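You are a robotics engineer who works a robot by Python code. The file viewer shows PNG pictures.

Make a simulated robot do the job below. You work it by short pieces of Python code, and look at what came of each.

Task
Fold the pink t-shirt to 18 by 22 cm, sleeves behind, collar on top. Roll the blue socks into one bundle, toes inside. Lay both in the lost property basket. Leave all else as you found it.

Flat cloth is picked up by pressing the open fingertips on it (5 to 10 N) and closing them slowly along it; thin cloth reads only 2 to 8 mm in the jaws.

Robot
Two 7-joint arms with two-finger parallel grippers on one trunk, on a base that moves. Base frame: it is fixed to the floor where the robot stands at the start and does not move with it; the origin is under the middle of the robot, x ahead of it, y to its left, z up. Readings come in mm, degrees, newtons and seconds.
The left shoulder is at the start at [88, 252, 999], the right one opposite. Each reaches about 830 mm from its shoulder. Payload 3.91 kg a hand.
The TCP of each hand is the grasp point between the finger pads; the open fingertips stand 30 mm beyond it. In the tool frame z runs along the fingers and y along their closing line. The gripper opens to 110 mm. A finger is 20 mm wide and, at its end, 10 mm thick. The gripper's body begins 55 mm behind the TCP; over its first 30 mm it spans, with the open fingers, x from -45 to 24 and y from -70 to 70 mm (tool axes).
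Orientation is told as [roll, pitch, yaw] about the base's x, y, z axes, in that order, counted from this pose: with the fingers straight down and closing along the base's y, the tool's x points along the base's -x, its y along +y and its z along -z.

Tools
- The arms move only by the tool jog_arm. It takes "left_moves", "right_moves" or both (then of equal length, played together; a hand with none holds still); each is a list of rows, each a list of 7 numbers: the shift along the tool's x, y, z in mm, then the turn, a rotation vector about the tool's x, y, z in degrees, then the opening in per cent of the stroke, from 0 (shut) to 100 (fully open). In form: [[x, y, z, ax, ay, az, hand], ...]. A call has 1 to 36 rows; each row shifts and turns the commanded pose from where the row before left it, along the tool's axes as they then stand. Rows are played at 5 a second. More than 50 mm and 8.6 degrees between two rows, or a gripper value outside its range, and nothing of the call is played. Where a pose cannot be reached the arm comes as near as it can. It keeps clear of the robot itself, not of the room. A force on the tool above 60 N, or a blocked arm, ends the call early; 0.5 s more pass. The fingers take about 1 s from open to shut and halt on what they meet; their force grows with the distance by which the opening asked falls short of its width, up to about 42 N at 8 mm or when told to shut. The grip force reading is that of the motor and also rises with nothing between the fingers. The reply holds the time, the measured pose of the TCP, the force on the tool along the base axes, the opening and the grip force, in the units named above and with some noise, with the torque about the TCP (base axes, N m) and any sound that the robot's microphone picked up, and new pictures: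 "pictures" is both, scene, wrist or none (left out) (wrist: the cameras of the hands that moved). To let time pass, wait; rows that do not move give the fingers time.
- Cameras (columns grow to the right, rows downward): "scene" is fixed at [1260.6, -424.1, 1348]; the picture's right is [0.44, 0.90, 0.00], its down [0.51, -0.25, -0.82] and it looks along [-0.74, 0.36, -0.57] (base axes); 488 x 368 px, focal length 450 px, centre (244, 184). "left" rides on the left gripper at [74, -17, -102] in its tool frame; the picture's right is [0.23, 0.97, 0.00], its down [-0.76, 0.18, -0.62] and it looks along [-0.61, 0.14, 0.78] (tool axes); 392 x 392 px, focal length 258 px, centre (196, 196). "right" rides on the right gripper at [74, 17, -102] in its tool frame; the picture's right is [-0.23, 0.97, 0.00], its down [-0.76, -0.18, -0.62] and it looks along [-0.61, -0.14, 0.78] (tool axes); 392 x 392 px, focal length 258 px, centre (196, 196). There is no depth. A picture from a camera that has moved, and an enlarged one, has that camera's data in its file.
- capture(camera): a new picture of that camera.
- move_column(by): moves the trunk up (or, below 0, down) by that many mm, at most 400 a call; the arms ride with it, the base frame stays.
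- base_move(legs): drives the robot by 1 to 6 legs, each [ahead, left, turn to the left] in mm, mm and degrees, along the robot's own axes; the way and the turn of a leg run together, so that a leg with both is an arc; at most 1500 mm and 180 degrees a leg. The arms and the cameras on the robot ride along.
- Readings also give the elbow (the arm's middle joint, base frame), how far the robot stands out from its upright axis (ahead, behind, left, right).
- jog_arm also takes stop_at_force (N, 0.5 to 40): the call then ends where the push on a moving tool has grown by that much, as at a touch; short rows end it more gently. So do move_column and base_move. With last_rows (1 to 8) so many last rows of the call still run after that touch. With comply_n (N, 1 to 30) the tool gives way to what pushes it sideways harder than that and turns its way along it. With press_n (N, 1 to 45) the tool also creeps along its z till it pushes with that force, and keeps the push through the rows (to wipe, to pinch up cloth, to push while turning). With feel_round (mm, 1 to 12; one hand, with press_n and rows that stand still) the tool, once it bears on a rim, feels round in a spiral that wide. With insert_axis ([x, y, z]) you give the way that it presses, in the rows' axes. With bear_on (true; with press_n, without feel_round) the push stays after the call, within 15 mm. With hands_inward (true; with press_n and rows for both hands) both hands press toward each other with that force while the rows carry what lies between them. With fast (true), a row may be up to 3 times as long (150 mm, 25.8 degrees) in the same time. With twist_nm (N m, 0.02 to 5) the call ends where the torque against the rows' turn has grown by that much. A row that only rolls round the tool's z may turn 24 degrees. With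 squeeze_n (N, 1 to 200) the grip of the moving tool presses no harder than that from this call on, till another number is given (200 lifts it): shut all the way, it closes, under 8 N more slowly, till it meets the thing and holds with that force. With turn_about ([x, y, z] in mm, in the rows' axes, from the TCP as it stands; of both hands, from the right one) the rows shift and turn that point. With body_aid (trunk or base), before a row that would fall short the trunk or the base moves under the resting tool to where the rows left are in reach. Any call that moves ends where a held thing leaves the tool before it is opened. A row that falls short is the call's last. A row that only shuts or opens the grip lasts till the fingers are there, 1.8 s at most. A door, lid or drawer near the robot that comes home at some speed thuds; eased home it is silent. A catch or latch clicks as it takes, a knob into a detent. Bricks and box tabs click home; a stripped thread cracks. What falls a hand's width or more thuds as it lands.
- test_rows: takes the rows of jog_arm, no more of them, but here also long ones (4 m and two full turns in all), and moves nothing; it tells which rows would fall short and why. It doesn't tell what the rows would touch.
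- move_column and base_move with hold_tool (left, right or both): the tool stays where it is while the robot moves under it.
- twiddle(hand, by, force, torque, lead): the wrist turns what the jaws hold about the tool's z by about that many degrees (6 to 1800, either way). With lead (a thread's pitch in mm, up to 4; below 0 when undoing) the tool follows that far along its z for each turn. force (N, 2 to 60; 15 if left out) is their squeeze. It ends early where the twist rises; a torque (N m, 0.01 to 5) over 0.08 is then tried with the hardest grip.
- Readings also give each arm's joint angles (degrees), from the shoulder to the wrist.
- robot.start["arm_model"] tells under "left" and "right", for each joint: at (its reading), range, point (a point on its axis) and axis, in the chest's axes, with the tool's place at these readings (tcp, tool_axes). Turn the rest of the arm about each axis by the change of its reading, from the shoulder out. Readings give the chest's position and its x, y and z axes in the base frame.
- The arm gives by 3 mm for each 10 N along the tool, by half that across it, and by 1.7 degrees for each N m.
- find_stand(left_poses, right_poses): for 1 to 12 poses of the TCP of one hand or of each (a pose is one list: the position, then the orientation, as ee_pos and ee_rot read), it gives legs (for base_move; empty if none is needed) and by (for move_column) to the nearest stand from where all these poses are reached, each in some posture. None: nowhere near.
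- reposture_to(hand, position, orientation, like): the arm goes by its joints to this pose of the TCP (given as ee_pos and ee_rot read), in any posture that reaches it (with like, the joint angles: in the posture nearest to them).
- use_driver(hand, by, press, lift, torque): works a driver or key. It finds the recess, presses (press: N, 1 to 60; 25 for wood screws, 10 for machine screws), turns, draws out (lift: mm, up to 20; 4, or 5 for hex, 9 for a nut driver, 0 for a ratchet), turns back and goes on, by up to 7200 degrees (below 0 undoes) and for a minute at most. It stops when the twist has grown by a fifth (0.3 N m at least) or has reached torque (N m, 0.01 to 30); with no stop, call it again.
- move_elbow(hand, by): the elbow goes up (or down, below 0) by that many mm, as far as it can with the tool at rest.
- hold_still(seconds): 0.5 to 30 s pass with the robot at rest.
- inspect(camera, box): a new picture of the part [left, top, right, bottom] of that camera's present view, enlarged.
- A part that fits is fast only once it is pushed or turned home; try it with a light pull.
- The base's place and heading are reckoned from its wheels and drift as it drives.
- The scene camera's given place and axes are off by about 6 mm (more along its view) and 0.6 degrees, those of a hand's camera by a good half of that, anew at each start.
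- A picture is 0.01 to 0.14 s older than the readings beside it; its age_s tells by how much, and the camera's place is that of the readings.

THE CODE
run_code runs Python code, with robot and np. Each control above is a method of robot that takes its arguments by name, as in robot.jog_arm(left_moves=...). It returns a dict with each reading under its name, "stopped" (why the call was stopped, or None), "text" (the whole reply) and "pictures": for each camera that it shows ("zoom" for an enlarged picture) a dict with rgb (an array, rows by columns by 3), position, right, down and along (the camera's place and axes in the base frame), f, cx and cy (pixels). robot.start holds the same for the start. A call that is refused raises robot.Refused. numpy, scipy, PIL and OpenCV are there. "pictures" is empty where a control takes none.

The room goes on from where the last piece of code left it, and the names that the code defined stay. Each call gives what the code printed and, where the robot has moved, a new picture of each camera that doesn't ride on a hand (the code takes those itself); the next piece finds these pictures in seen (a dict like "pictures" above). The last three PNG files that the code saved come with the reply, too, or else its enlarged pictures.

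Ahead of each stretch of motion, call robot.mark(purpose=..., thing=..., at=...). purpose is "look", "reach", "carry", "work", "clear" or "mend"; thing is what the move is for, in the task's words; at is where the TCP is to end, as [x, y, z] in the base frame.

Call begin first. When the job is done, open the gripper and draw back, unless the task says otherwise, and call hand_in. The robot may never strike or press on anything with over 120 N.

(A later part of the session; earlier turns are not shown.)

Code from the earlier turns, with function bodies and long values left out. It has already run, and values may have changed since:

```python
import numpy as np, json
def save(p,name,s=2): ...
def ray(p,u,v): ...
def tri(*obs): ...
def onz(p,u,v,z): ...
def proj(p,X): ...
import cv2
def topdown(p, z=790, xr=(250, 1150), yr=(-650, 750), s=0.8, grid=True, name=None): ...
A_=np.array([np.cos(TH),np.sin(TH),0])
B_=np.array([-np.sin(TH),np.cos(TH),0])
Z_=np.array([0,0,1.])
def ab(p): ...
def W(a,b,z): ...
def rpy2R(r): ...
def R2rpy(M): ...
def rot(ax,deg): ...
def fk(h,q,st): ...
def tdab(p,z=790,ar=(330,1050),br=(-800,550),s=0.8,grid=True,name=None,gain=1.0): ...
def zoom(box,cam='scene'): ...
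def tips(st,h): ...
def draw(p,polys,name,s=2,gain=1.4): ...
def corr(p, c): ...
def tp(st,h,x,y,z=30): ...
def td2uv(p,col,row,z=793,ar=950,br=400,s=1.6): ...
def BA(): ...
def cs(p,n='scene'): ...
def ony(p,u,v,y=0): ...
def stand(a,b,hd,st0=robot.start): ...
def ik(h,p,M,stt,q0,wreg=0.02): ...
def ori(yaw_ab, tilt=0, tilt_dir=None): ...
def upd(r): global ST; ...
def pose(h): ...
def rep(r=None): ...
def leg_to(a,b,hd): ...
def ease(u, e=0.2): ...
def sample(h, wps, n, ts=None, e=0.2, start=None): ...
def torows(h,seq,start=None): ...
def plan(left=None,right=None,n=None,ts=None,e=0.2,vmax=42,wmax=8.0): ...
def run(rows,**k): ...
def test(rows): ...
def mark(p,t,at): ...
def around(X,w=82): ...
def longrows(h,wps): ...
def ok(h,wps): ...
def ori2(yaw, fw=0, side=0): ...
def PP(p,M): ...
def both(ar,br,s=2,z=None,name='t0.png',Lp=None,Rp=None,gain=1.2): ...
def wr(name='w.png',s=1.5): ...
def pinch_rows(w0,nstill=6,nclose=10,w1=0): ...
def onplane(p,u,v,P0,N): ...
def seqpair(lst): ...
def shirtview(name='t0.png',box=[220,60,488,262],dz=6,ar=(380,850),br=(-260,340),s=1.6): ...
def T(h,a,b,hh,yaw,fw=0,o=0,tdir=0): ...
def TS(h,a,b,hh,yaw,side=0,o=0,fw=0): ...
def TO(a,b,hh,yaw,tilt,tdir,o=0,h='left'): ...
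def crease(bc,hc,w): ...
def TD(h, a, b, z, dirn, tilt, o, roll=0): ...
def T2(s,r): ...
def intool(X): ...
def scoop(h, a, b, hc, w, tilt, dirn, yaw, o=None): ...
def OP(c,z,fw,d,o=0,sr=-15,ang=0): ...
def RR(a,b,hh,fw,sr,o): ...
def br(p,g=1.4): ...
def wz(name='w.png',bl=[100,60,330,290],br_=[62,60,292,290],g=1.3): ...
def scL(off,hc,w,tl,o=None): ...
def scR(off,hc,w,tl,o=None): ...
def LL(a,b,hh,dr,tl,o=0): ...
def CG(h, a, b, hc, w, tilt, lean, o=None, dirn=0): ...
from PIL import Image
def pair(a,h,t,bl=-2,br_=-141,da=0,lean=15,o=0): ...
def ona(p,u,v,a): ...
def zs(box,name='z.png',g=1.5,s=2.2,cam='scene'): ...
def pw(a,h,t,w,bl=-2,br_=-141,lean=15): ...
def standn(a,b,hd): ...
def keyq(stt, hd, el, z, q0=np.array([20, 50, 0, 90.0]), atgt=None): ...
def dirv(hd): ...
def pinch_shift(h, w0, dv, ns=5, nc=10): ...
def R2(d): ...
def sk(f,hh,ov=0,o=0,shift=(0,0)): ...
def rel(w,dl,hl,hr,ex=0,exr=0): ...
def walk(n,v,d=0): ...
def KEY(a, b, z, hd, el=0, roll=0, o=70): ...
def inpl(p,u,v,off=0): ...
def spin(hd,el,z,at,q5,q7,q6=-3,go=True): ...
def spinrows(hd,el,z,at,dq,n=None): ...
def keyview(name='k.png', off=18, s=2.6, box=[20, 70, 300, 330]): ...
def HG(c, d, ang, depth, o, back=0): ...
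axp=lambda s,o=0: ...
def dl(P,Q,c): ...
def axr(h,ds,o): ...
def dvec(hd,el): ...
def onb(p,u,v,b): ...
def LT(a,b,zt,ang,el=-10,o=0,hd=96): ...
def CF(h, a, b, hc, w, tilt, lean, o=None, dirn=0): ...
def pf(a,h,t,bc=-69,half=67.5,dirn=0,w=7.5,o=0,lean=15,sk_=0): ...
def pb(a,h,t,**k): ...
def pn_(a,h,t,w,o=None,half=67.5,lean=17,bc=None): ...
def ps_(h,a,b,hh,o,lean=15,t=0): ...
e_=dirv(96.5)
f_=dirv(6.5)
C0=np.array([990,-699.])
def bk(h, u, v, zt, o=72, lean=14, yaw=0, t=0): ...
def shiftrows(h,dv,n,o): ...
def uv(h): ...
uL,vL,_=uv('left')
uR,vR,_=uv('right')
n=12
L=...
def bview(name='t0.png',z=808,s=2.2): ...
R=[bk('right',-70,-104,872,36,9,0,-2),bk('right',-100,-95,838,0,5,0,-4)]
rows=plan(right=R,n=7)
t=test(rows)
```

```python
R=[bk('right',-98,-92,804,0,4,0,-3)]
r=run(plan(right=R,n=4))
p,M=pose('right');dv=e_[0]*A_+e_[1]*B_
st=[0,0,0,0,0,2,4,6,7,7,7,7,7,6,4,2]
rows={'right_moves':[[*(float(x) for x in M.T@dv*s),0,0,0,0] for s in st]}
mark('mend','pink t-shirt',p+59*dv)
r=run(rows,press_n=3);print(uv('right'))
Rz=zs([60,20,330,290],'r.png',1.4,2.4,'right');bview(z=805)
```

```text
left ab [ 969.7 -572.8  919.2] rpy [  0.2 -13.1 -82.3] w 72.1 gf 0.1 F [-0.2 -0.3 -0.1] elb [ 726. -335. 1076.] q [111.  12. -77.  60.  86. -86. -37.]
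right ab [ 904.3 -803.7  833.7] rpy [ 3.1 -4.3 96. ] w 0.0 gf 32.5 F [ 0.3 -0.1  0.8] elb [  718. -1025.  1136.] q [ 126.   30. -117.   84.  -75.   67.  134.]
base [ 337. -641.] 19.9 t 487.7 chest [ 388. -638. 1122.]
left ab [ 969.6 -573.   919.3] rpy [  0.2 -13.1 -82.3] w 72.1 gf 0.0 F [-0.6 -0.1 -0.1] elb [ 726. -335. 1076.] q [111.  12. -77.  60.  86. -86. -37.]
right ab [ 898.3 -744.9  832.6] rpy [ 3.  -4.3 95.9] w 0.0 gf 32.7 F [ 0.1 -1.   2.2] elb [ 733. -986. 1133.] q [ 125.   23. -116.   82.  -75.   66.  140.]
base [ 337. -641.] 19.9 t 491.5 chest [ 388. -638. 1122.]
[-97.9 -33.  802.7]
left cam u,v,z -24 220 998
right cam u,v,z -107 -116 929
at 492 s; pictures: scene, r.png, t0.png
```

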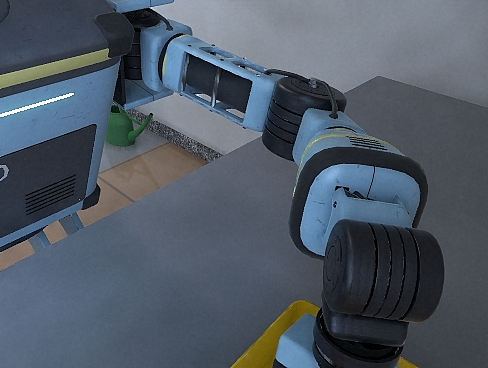

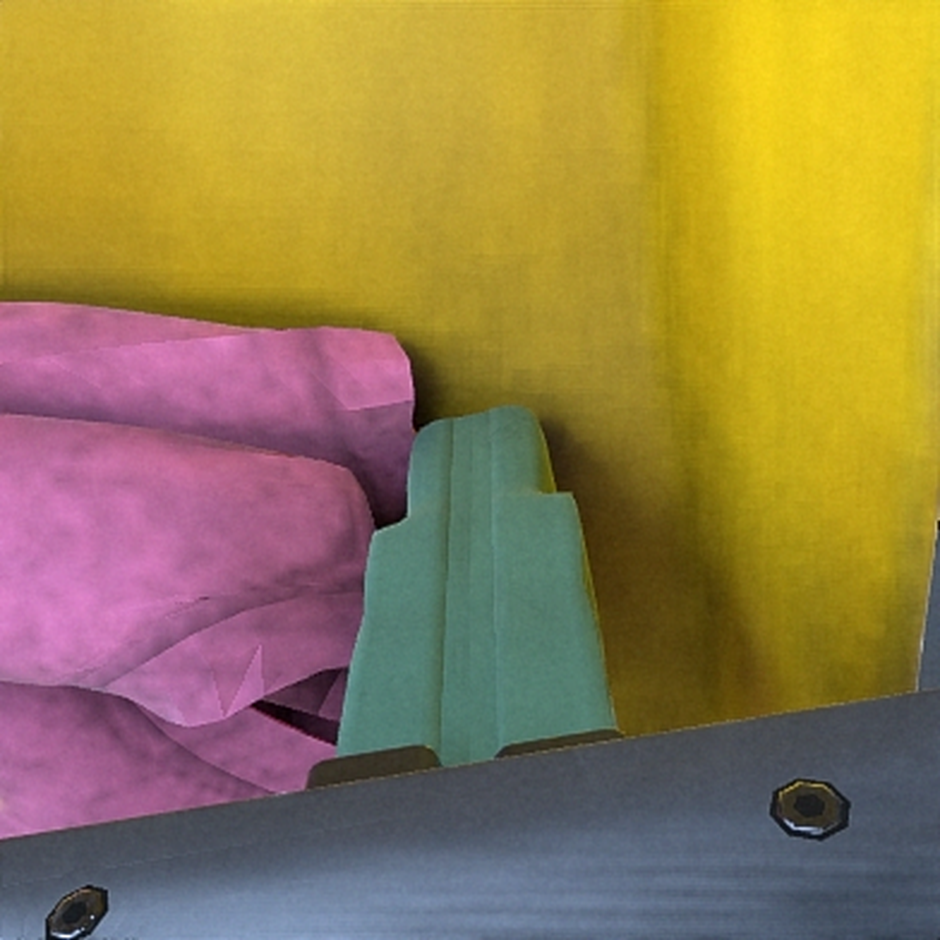

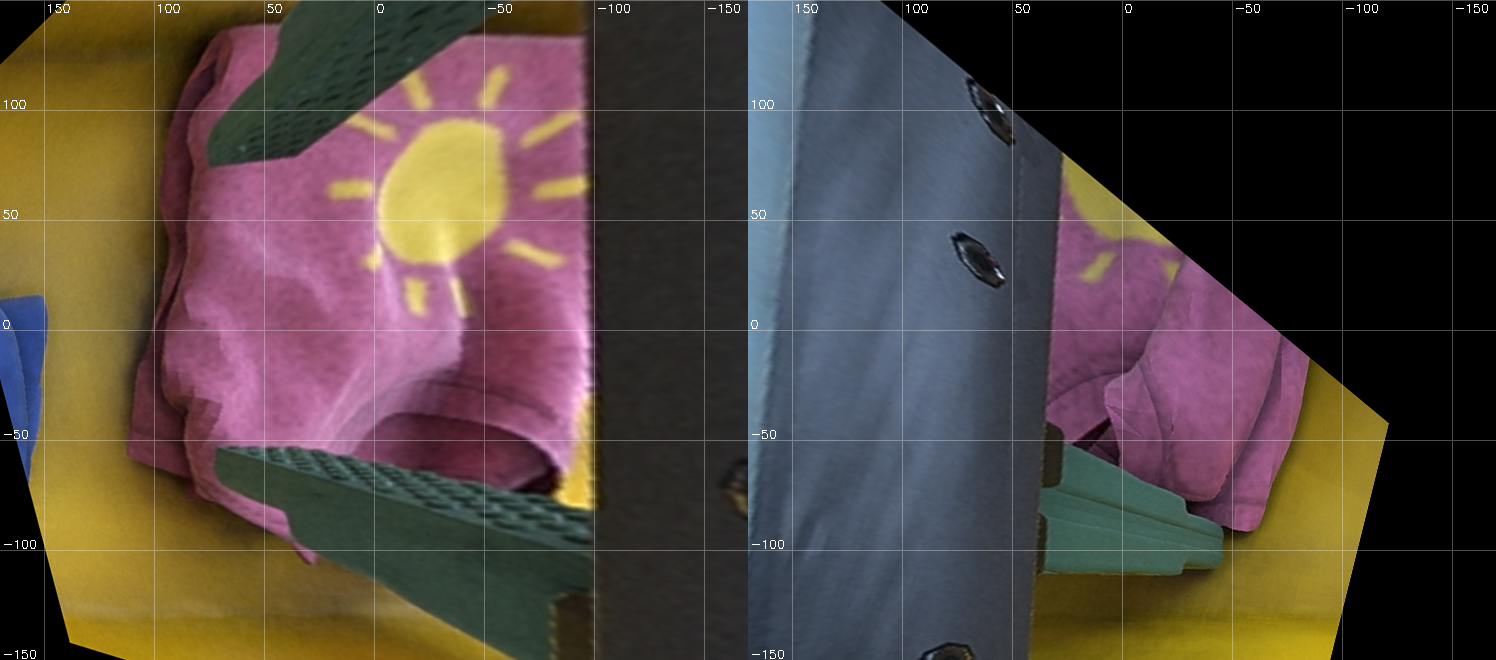

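```python
R=[bk('right',u,v,z,o,l,0,t_) for u,v,z,o,l,t_ in ((-98.5,-33,805,0,4,-3),(-100,-33,810,0,4,-3),(-102,-35,820,0,4,-3),(-103,-42,838,8,5,-2),(-98,-58,862,24,7,-1),(-84,-80,886,44,9,0),(-66,-98,900,62,11,0),(-54,-108,906,76,12,0))]
mark('clear','pink t-shirt',R[-1][0])
r=run({'right_moves':torows('right',R)});wr();bview(z=808)
```

```text
left ab [ 969.8 -572.8  919. ] rpy [  0.2 -13.1 -82.3] w 72.1 gf 0.0 F [-0.3 -0.3 -0.3] elb [ 726. -335. 1076.] q [111.  12. -77.  60.  86. -86. -37.]
right ab [ 949.2 -818.4  934.3] rpy [  0.2 -12.1  96.7] w 76.3 gf 0.0 F [ 0.3 -0.7  0.5] elb [  708. -1040.  1161.] q [ 130.   33. -108.   76.  -67.   74.  123.]
base [ 337. -641.] 19.9 t 493.9 chest [ 388. -638. 1122.]
left cam u,v,z -24 220 998
right cam u,v,z -69 -207 1018
at 494 s; pictures: scene, w.png, t0.png
```

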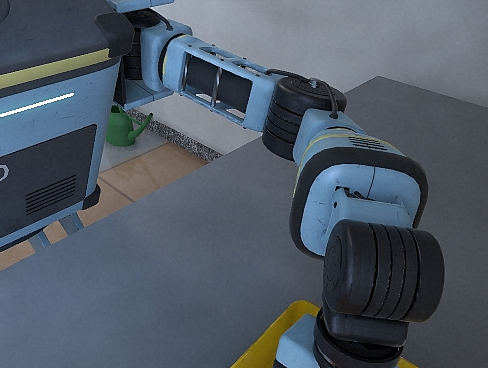

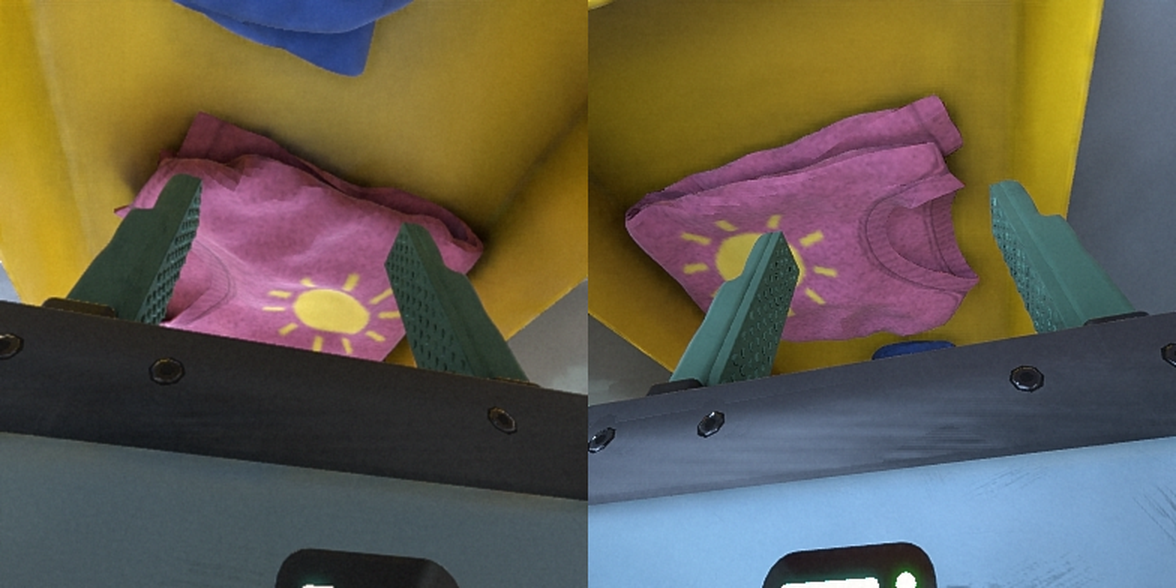

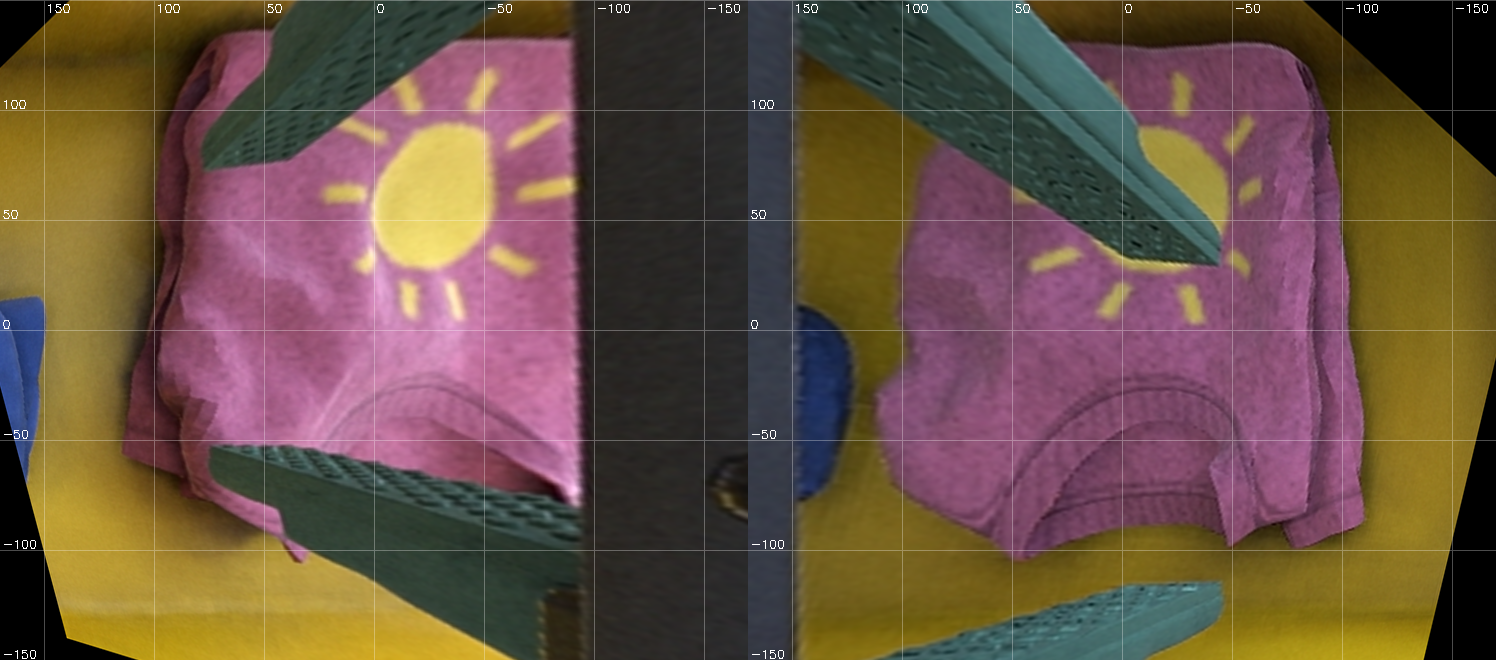

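```python
L1=[bk('left',6,122,850,96,13,-3),bk('left',11,121,812,102,13,-5),bk('left',11,120,805.4,102,13,-5)]
ra=plan(left=L1,n=7)['left_moves']
n=15;L2=[]
for i in range(1,n+1):
    s=i/n;s=s*s*(3-2*s)*0.6+s*0.4
    L2.append(bk('left',11-7*min(1,1.5*s),120-112*s,805.6,102,13,-5+5*min(1,1.3*s)))
rb=torows('left',L2,L1[-1])
t=test({'left_moves':ra+rb})
if 'every row' in t['text']:
    mark('mend','pink t-shirt',L2[-1][0])
    r=run({'left_moves':ra+rb});print(uv('left'));wr();bview(z=808)
```

```text
left hand would fall short: row 20, 21, 22 (row 20: the arm is stretched; short by 5.0 mm and 0.0 degrees; the last pose is in reach with the trunk moved by -50.0 mm; with body_aid the robot looks for a place from which the rows are in reach)
at 494 s; pictures: scene
```

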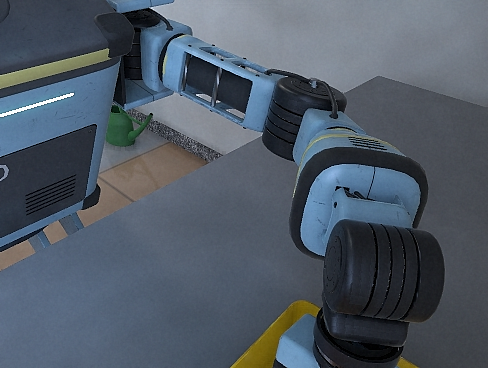

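```python
L2=[]
for i in range(1,n+1):
    s=i/n;s=s*s*(3-2*s)*0.6+s*0.4;ln=13+10*s**1.5
    L2.append(bk('left',11-9*min(1,1.5*s),120-112*s,803.3+10*np.sin(np.radians(ln)),102,ln,-5+5*min(1,1.3*s)))
rb=torows('left',L2,L1[-1])
t=test({'left_moves':ra+rb})
if 'every row' in t['text']:
    mark('mend','pink t-shirt',L2[-1][0])
    r=run({'left_moves':ra+rb});print(uv('left'));wr()
    def bview(name='t0.png',z=808,s=2.0,vc=0):
        out=[]
        for h in('left','right'):
            p=cs(robot.capture(camera=h)['pictures'][h],h)
            us=np.arange(160,-160,-1/s);vs=np.arange(180+vc,-180+vc,-1/s);V,U=np.meshgrid(vs,us)
            xy=C0+U[...,None]*f_+V[...,None]*e_;X=xy[...,:1]*A_+xy[...,1:]*B_+z*Z_
            q=proj(p,X).astype(np.float32);q[((X-p['position'])@p['along'])<=0]=-100
            im=cv2.remap(np.ascontiguousarray(p['rgb']),q[...,0]-.5,q[...,1]-.5,cv2.INTER_CUBIC);ov=im.copy()
            for k_ in range(-300,301,50):
                cv2.line(ov,(int((180+vc-k_)*s),0),(int((180+vc-k_)*s),im.shape[0]),(255,255,255),1);cv2.line(ov,(0,int((160-k_)*s)),(im.shape[1],int((160-k_)*s)),(255,255,255),1)
            im=cv2.addWeighted(im,0.7,ov,0.3,0)
            for k_ in range(-300,301,50):
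                cv2.putText(im,str(k_),(int((180+vc-k_)*s)+2,12),0,0.4,(255,255,255),1);cv2.putText(im,str(k_),(2,int((160-k_)*s)-2),0,0.4,(255,255,255),1)
            d=ab(p['position']);print(h,'cam u,v,z',round((d[:2]-C0)@f_),round((d[:2]-C0)@e_),round(d[2]))
            out.append(im)
        Image.fromarray(np.hstack(out)).save(name)
    bview(vc=-60)
```

```text
every row is in reach
left ab [ 989.5 -680.   834.9] rpy [  0.  -22.7 -83.5] w 102.0 gf 0.1 F [-0.6  0.1  0.3] elb [ 717. -450. 1036.] q [104.  -8. -72.  32.  83. -72. -51.]
right ab [ 949.  -818.   934.3] rpy [  0.1 -12.1  96.7] w 76.3 gf 0.0 F [ 0.3 -0.3  0.3] elb [  708. -1040.  1161.] q [ 130.   33. -108.   76.  -68.   74.  123.]
base [ 337. -641.] 19.9 t 498.8 chest [ 388. -638. 1122.]
[  1.7   7.4 807.2]
left cam u,v,z -14 123 897
right cam u,v,z -69 -206 1018
at 499 s; pictures: scene, w.png, t0.png
```

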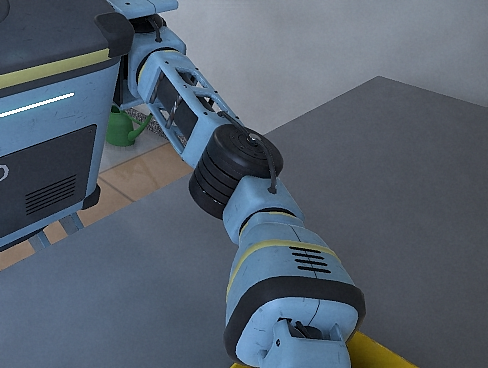

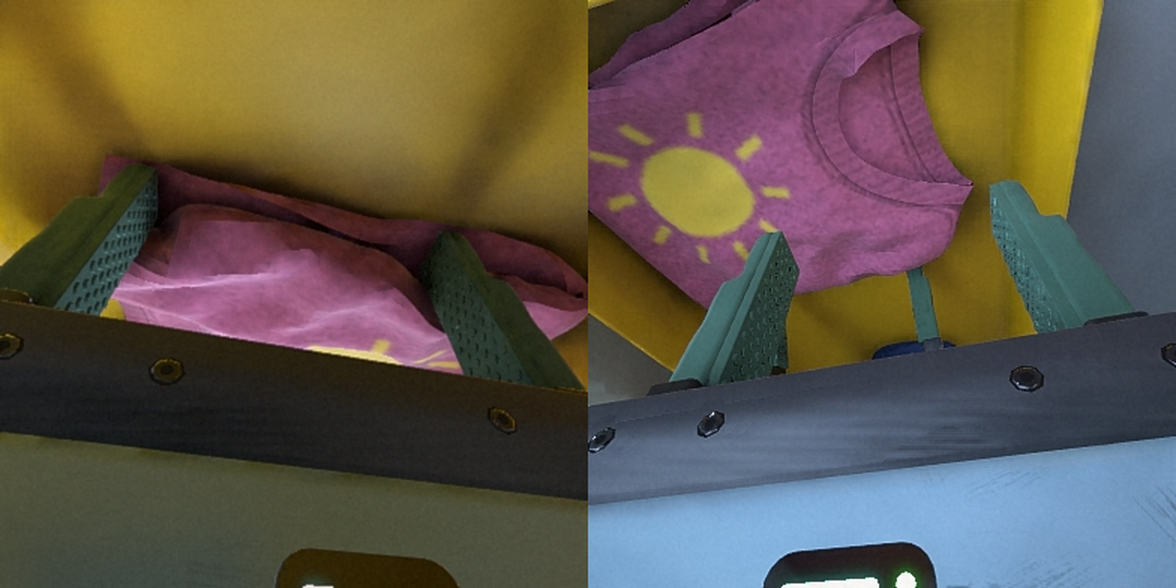

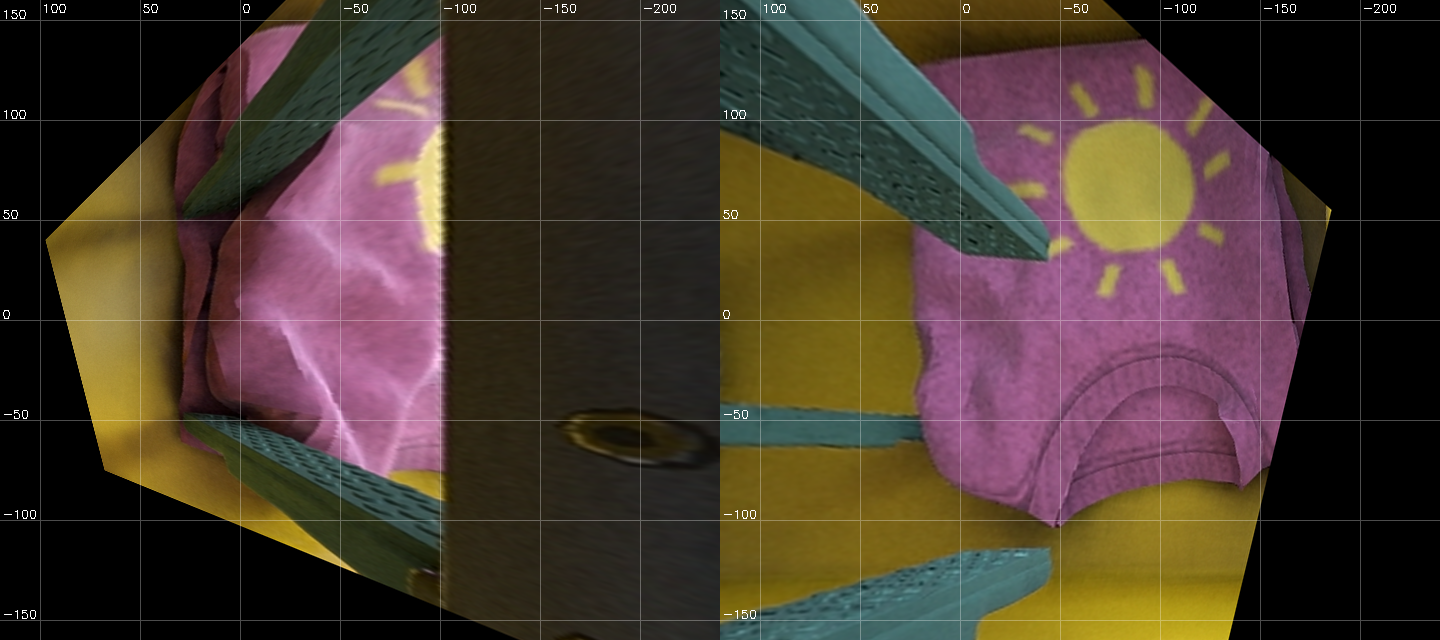

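```python
n=7;L3=[]
for i in range(1,n+1):
    s=i/n;s=s*s*(3-2*s)*0.6+s*0.4;ln=23+6*s
    L3.append(bk('left',1.7-8*s,7.5-31*s,802.6+10*np.sin(np.radians(ln)),102,ln,0))
rows={'left_moves':torows('left',L3)}
t=test(rows)
if 'every row' in t['text']:
    mark('mend','pink t-shirt',L3[-1][0])
    r=run(rows);print(uv('left'));wr();bview(vc=-60)
```

```text
every row is in reach
left ab [ 984.5 -707.9  834.1] rpy [ -0.  -29.4 -83.4] w 102.0 gf 0.0 F [-0.4  0.6  1.8] elb [ 715. -451. 1029.] q [102.  -8. -72.  33.  87. -67. -51.]
right ab [ 948.9 -818.   934.5] rpy [  0.1 -12.1  96.7] w 76.3 gf 0.1 F [ 0.3 -0.2  0.7] elb [  708. -1040.  1162.] q [ 130.   33. -108.   76.  -68.   74.  123.]
base [ 337. -641.] 19.9 t 500.5 chest [ 388. -638. 1122.]
[ -6.4 -22.9 808. ]
left cam u,v,z -22 103 884
right cam u,v,z -69 -206 1018
at 503 s; pictures: scene, w.png, t0.png
```

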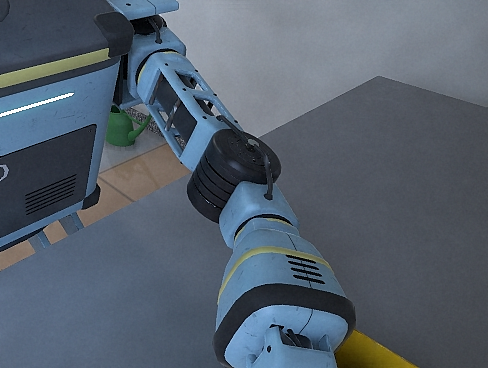

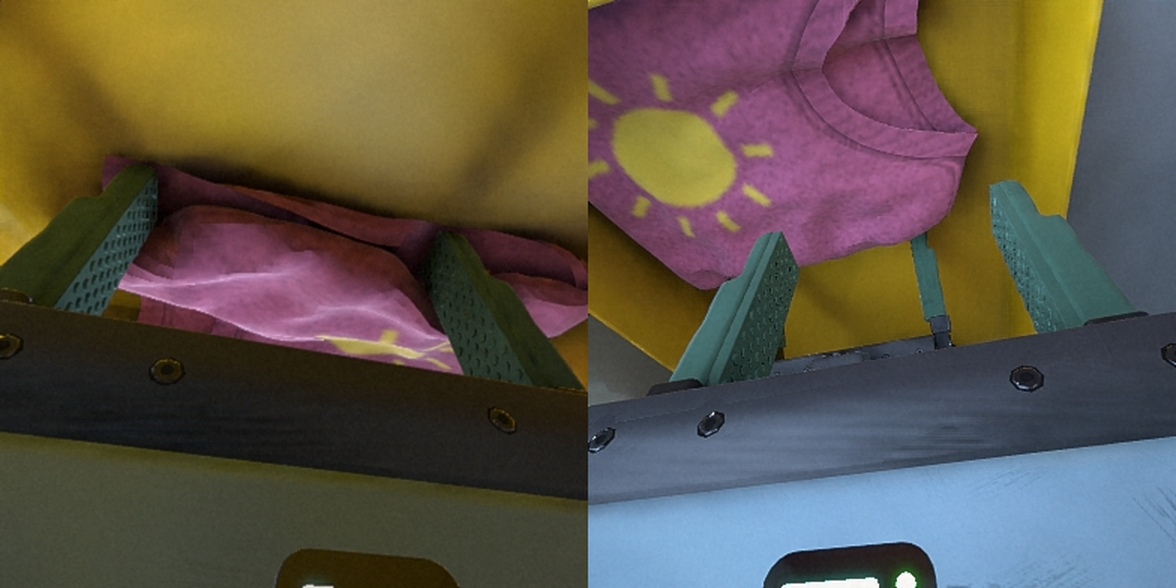

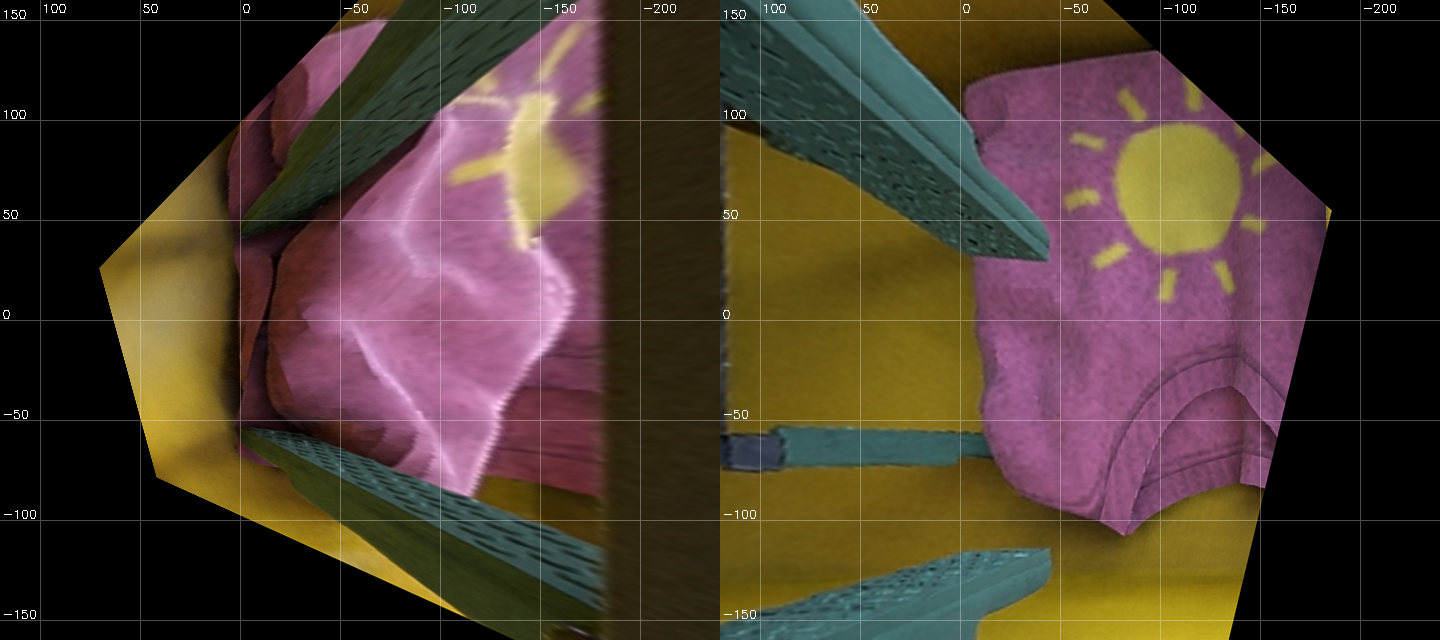

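```python
print(uv('left'),uv('right'))
```

```text
[ -6.4 -22.9 808. ] [ -54.4 -107.2  905.2]
at 503 s; pictures: none, as the robot has not moved
```

```python
wr('w.png',2)
bview('t0.png',vc=-60)
Image.fromarray(robot.capture(camera='scene')['pictures']['scene']['rgb']).resize((976,736),Image.LANCZOS).save('s.png')
```

```text
left cam u,v,z -22 103 884
right cam u,v,z -69 -206 1018
at 505 s; pictures: w.png, t0.png, s.png
```

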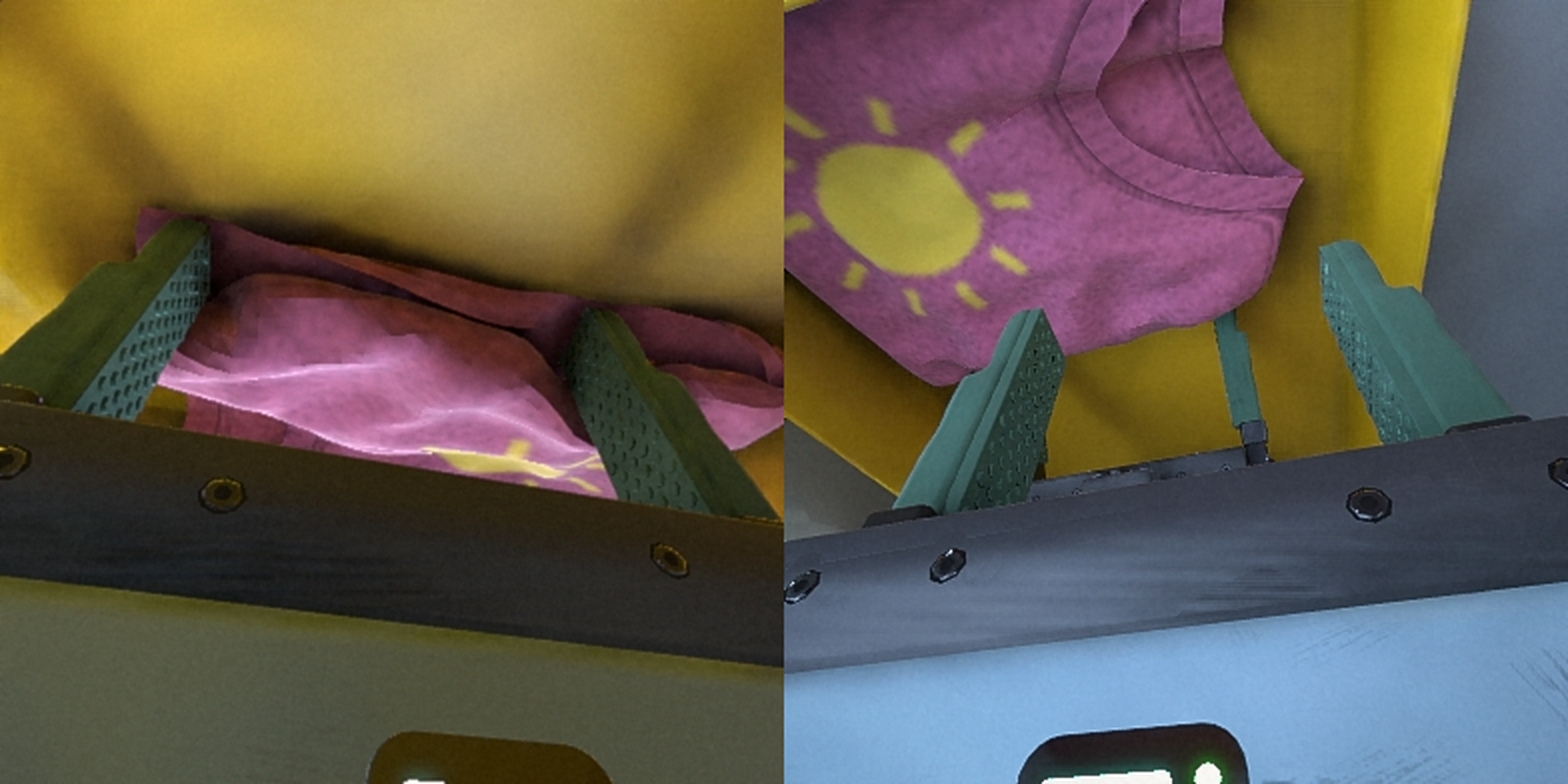

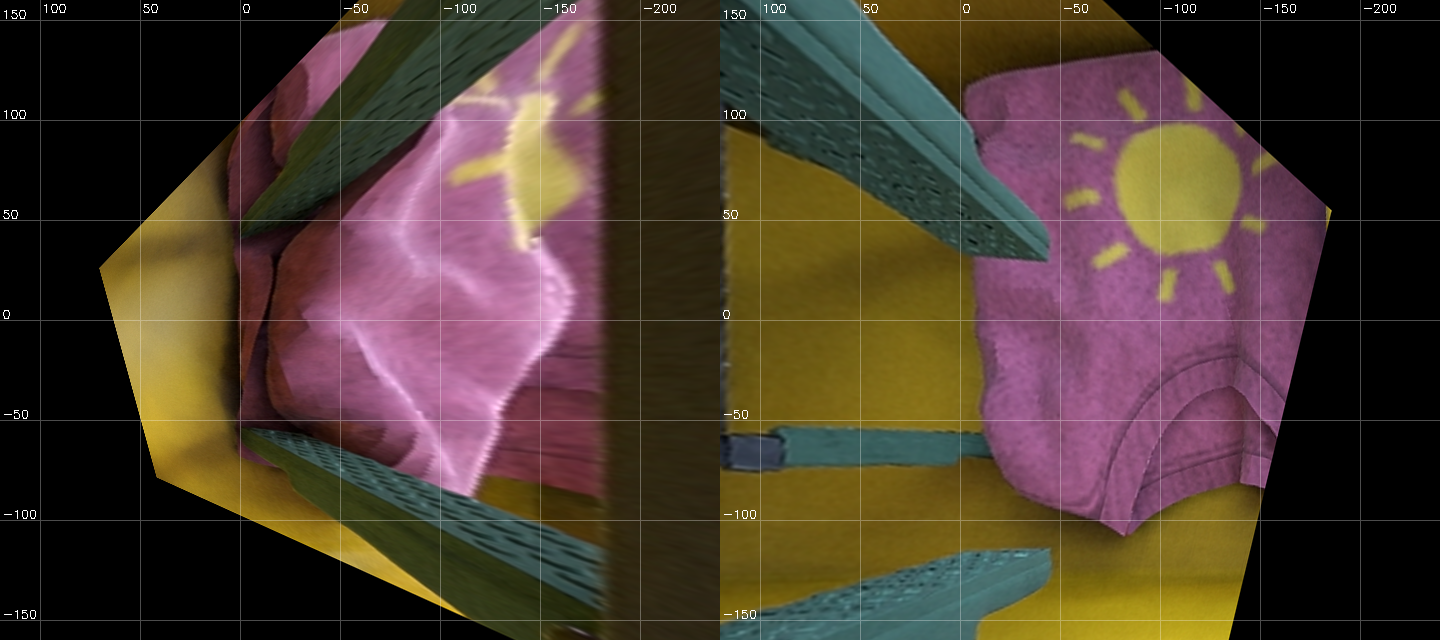

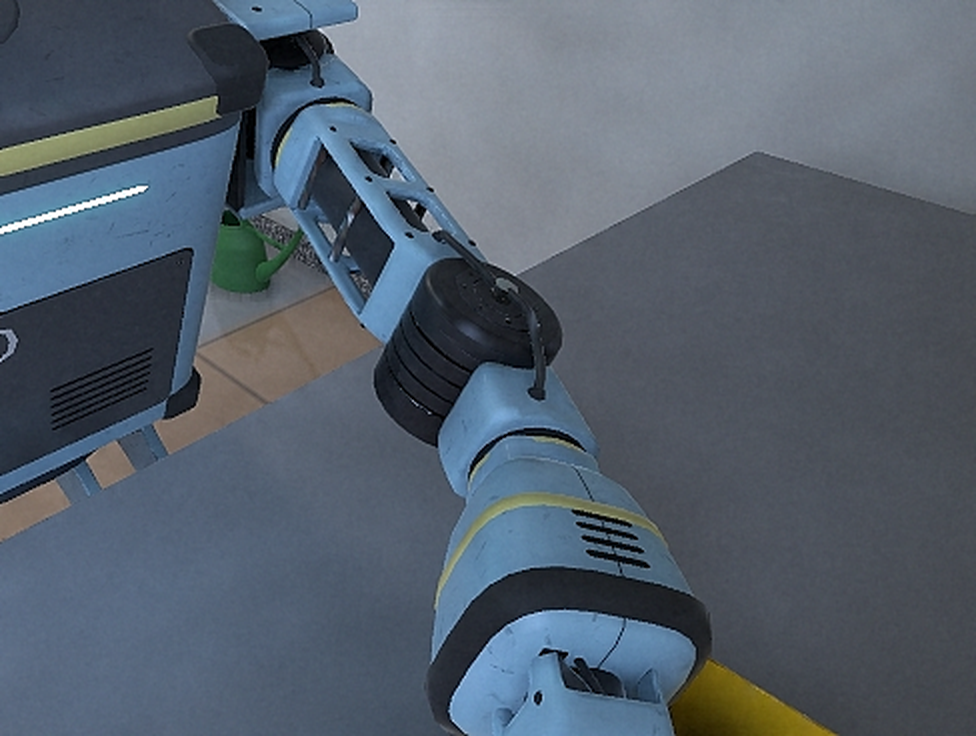

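```python
wl=[bk('left',-6.4,-21,815,102,29,0),bk('left',-6.4,-6,833,102,27,0),bk('left',-15,30,890,102,14,0),bk('left',-30,50,940,102,0,0)]
wrr=[bk('right',-50,-112,950,76,-12,0)]
rows=plan(left=wl,right=wrr,n=16)
test(rows)
```

```text
every row is in reach
at 505 s; pictures: scene
```

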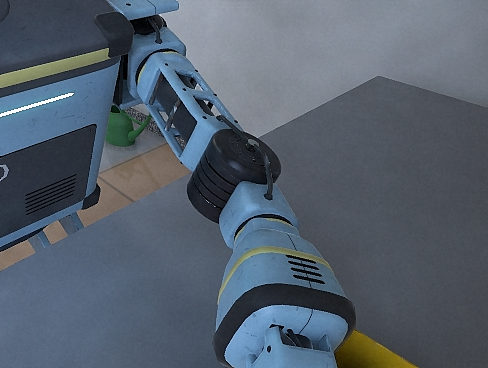

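```python
wl=[bk('left',-6.4,-21,815,102,29,0),bk('left',-6.4,-6,833,102,27,0),bk('left',-15,35,890,102,14,0),bk('left',-25,65,945,102,2,0)]
wrr=[bk('right',-50,-125,950,76,-8,0)]
rows=plan(left=wl,right=wrr,n=16)
mark('clear','pink t-shirt',wl[-1][0])
r=run(rows)
wr('w.png',2)
bview('t0.png',vc=-60)
```

```text
left ab [ 957.5 -637.   974.8] rpy [  0.1  -1.9 -83.6] w 102.0 gf 0.1 F [ 0.1  0.1 -0.3] elb [ 730. -425. 1123.] q [120.  -4. -79.  46.  84. -97. -36.]
right ab [ 954.1 -824.8  980.2] rpy [ 0.1  8.1 96.6] w 76.3 gf 0.0 F [ 0.3 -0.2  0.7] elb [ 717. -995. 1206.] q [ 138.   25. -114.   74.  -75.   86.  129.]
base [ 337. -641.] 19.9 t 508.5 chest [ 388. -638. 1122.]
left cam u,v,z -42 141 1070
right cam u,v,z -65 -179 1091
at 508 s; pictures: scene, w.png, t0.png
```

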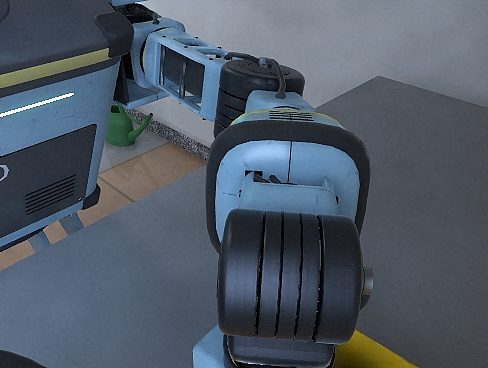

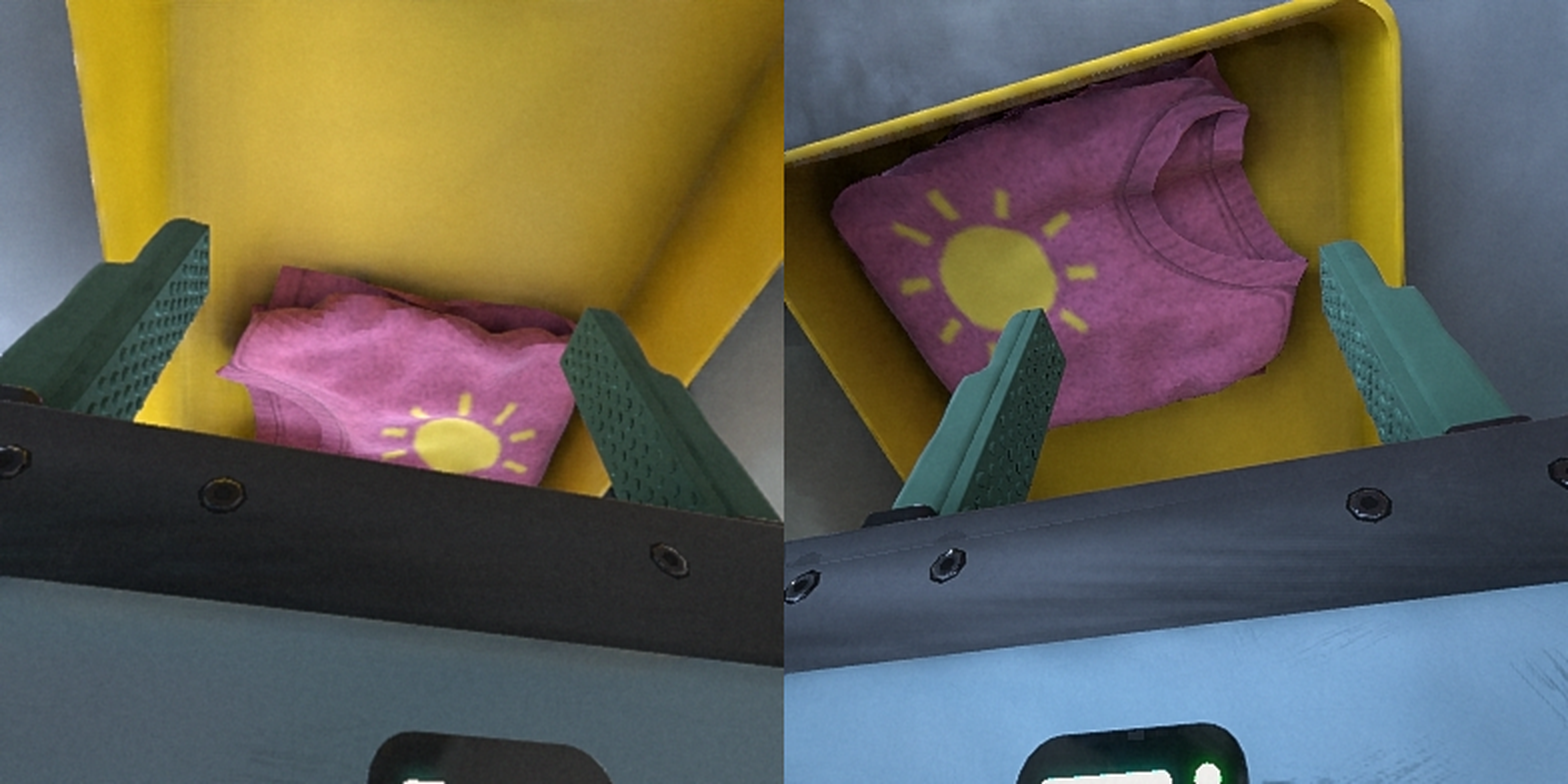

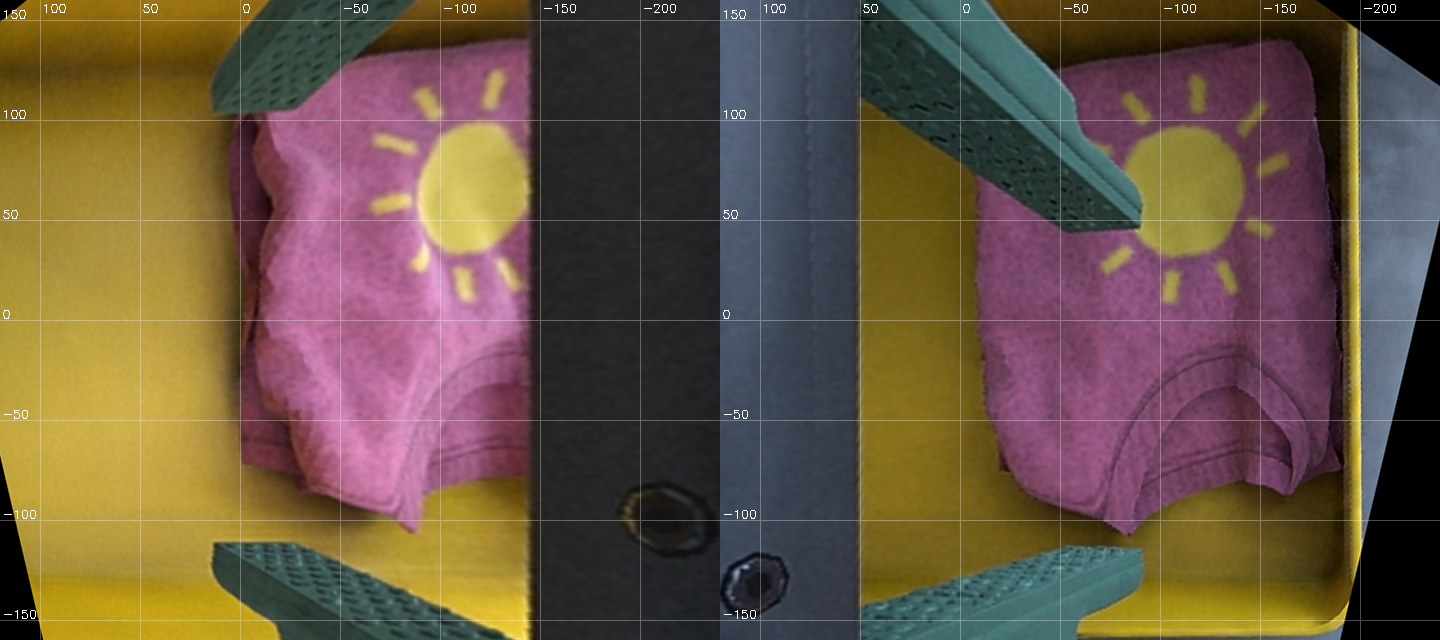

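```python
Zr=zs([10,0,290,280],'z1.png',1.5,2.6,'right')
Zl=zs([95,110,305,320],'z2.png',1.1,2.6,'left')
print(Zr['rgb'].shape,Zl['rgb'].shape)
```

```text
(392, 392, 3) (392, 392, 3)
at 508 s; pictures: z1.png, z2.png
```

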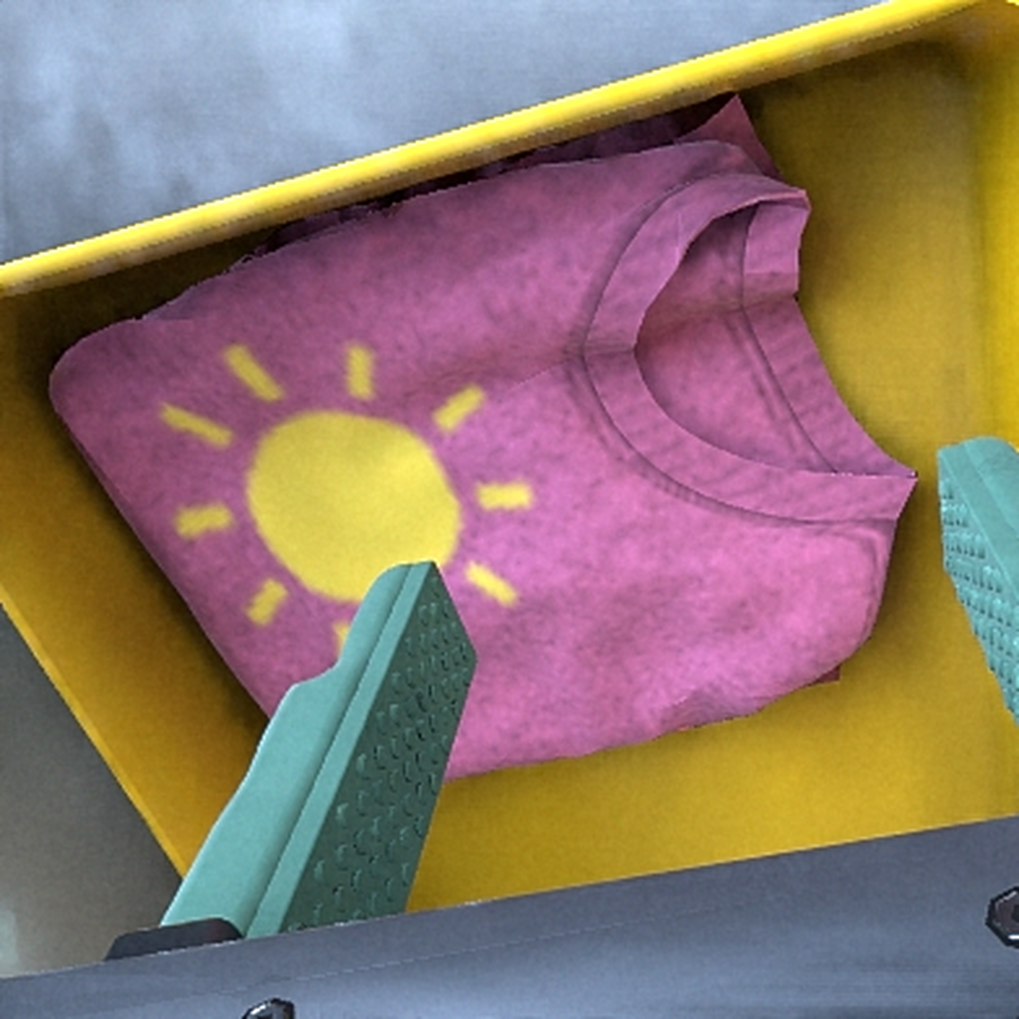

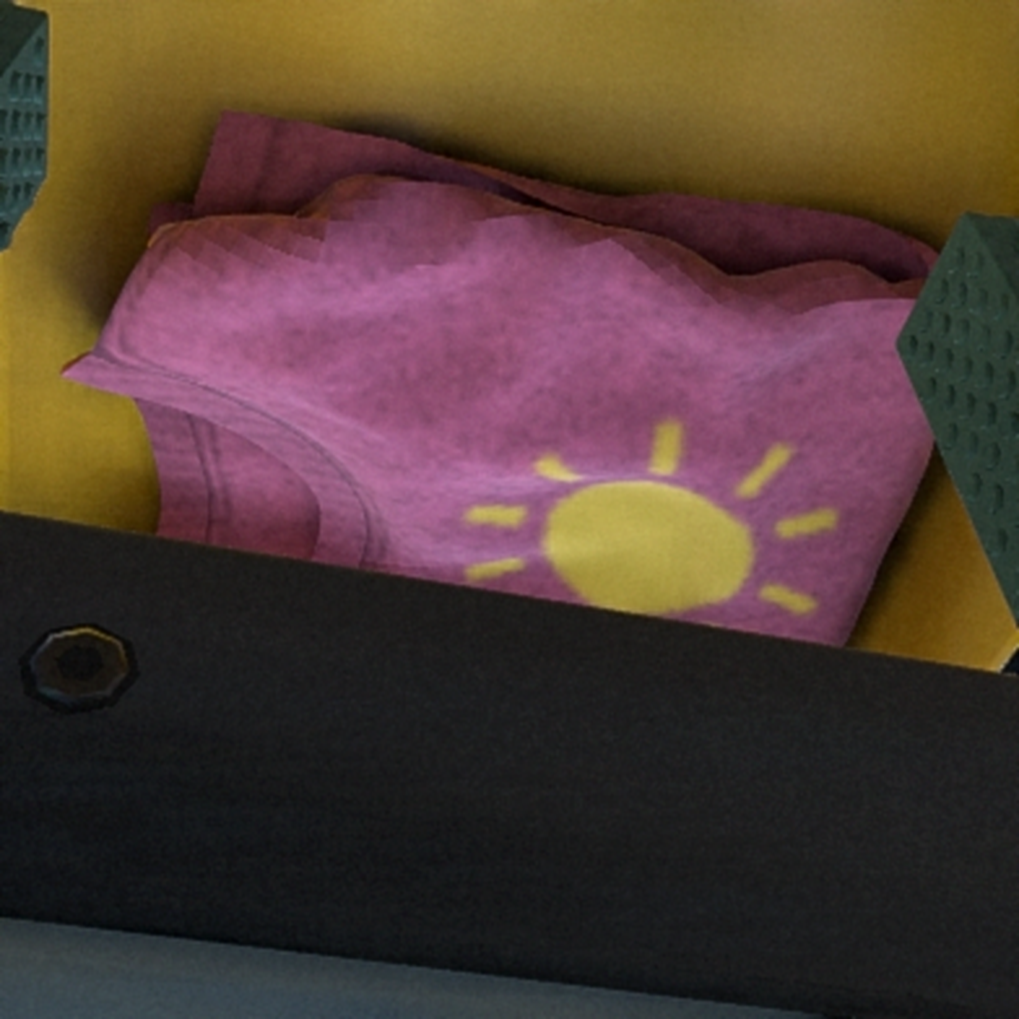

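```python
Pr=cs(Zr,'right');Pl=cs(Zl,'left')
def ray_(P,px):
    x,y=np.array(px)/2.6
    d=np.array(P['along'])+np.array(P['right'])*(x-P['cx'])/P['f']+np.array(P['down'])*(y-P['cy'])/P['f']
    return np.array(P['position'],float),d/np.linalg.norm(d)
def touv(X):
    x=ab(X);d=x[:2]-C0;return np.round([d@f_,d@e_,x[2]],1)
def tri_(pr,pl):
    A=np.zeros((3,3));b=np.zeros(3)
    for P,px in((Pr,pr),(Pl,pl)):
        o,d=ray_(P,px);N=np.eye(3)-np.outer(d,d);A+=N;b+=N@o
    return touv(np.linalg.solve(A,b))
def onz(P,px,z):
    o,d=ray_(P,px);t=(z-o@Z_)/(d@Z_);return touv(o+t*d)
print('collar tip',tri_((917,477),(63,374)))
print('sun',tri_((353,508),(648,548)))
print('sub corner',tri_((838,680),(152,205)))
print('ray to collar',tri_((505,495),(497,568)), tri_((505,495),(497,515)), tri_((492,583),(555,468)),tri_((492,583),(497,515)))
pts=[onz(Pr,p,815) for p in [(50,385),(70,345),(140,315),(265,248),(180,590),(268,720),(450,778),(870,640),(917,477),(808,195)]]
pts+=[onz(Pr,p,806) for p in [(735,95),(520,157)]]
pts+=[onz(Pl,p,803) for p in [(222,112),(400,140),(680,195),(860,215),(935,250)]]
pts=np.array(pts);print(pts)
print(cv2.minAreaRect(pts[:,:2].astype(np.float32)), np.ptp(pts[:,:2],axis=0))
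```

```text
collar tip [-106.2  -84.8  811. ]
sun [  64.2 -112.4  810.3]
sub corner [-79.2 -23.8 817.2]
ray to collar [  14.5 -110.8  828.9] [  16.2 -106.8  813. ] [ 27.3 -81.8 817.1] [ 16.8 -88.  834.3]
[[ 1.333e+02 -1.669e+02  8.150e+02]
 [ 1.215e+02 -1.754e+02  8.150e+02]
 [ 9.780e+01 -1.781e+02  8.150e+02]
 [ 5.610e+01 -1.856e+02  8.150e+02]
 [ 1.275e+02 -1.004e+02  8.150e+02]
 [ 1.212e+02 -4.900e+01  8.150e+02]
 [ 6.710e+01 -1.270e+01  8.150e+02]
 [-8.610e+01 -3.590e+01  8.150e+02]
 [-1.062e+02 -8.610e+01  8.150e+02]
 [-8.660e+01 -1.652e+02  8.150e+02]
 [-7.290e+01 -1.908e+02  8.060e+02]
 [-1.550e+01 -1.904e+02  8.060e+02]
 [-7.270e+01 -3.900e+00  8.030e+02]
 [-3.130e+01 -1.500e+00  8.030e+02]
 [ 3.750e+01 -4.000e-01  8.030e+02]
 [ 8.230e+01  4.400e+00  8.030e+02]
 [ 1.047e+02 -6.000e-01  8.030e+02]]
((11.333267211914062, -93.43383026123047), (233.5590057373047, 189.90834045410156), 3.8353097438812256) [239.5 195.2]
at 508 s; pictures: none, as the robot has not moved
```

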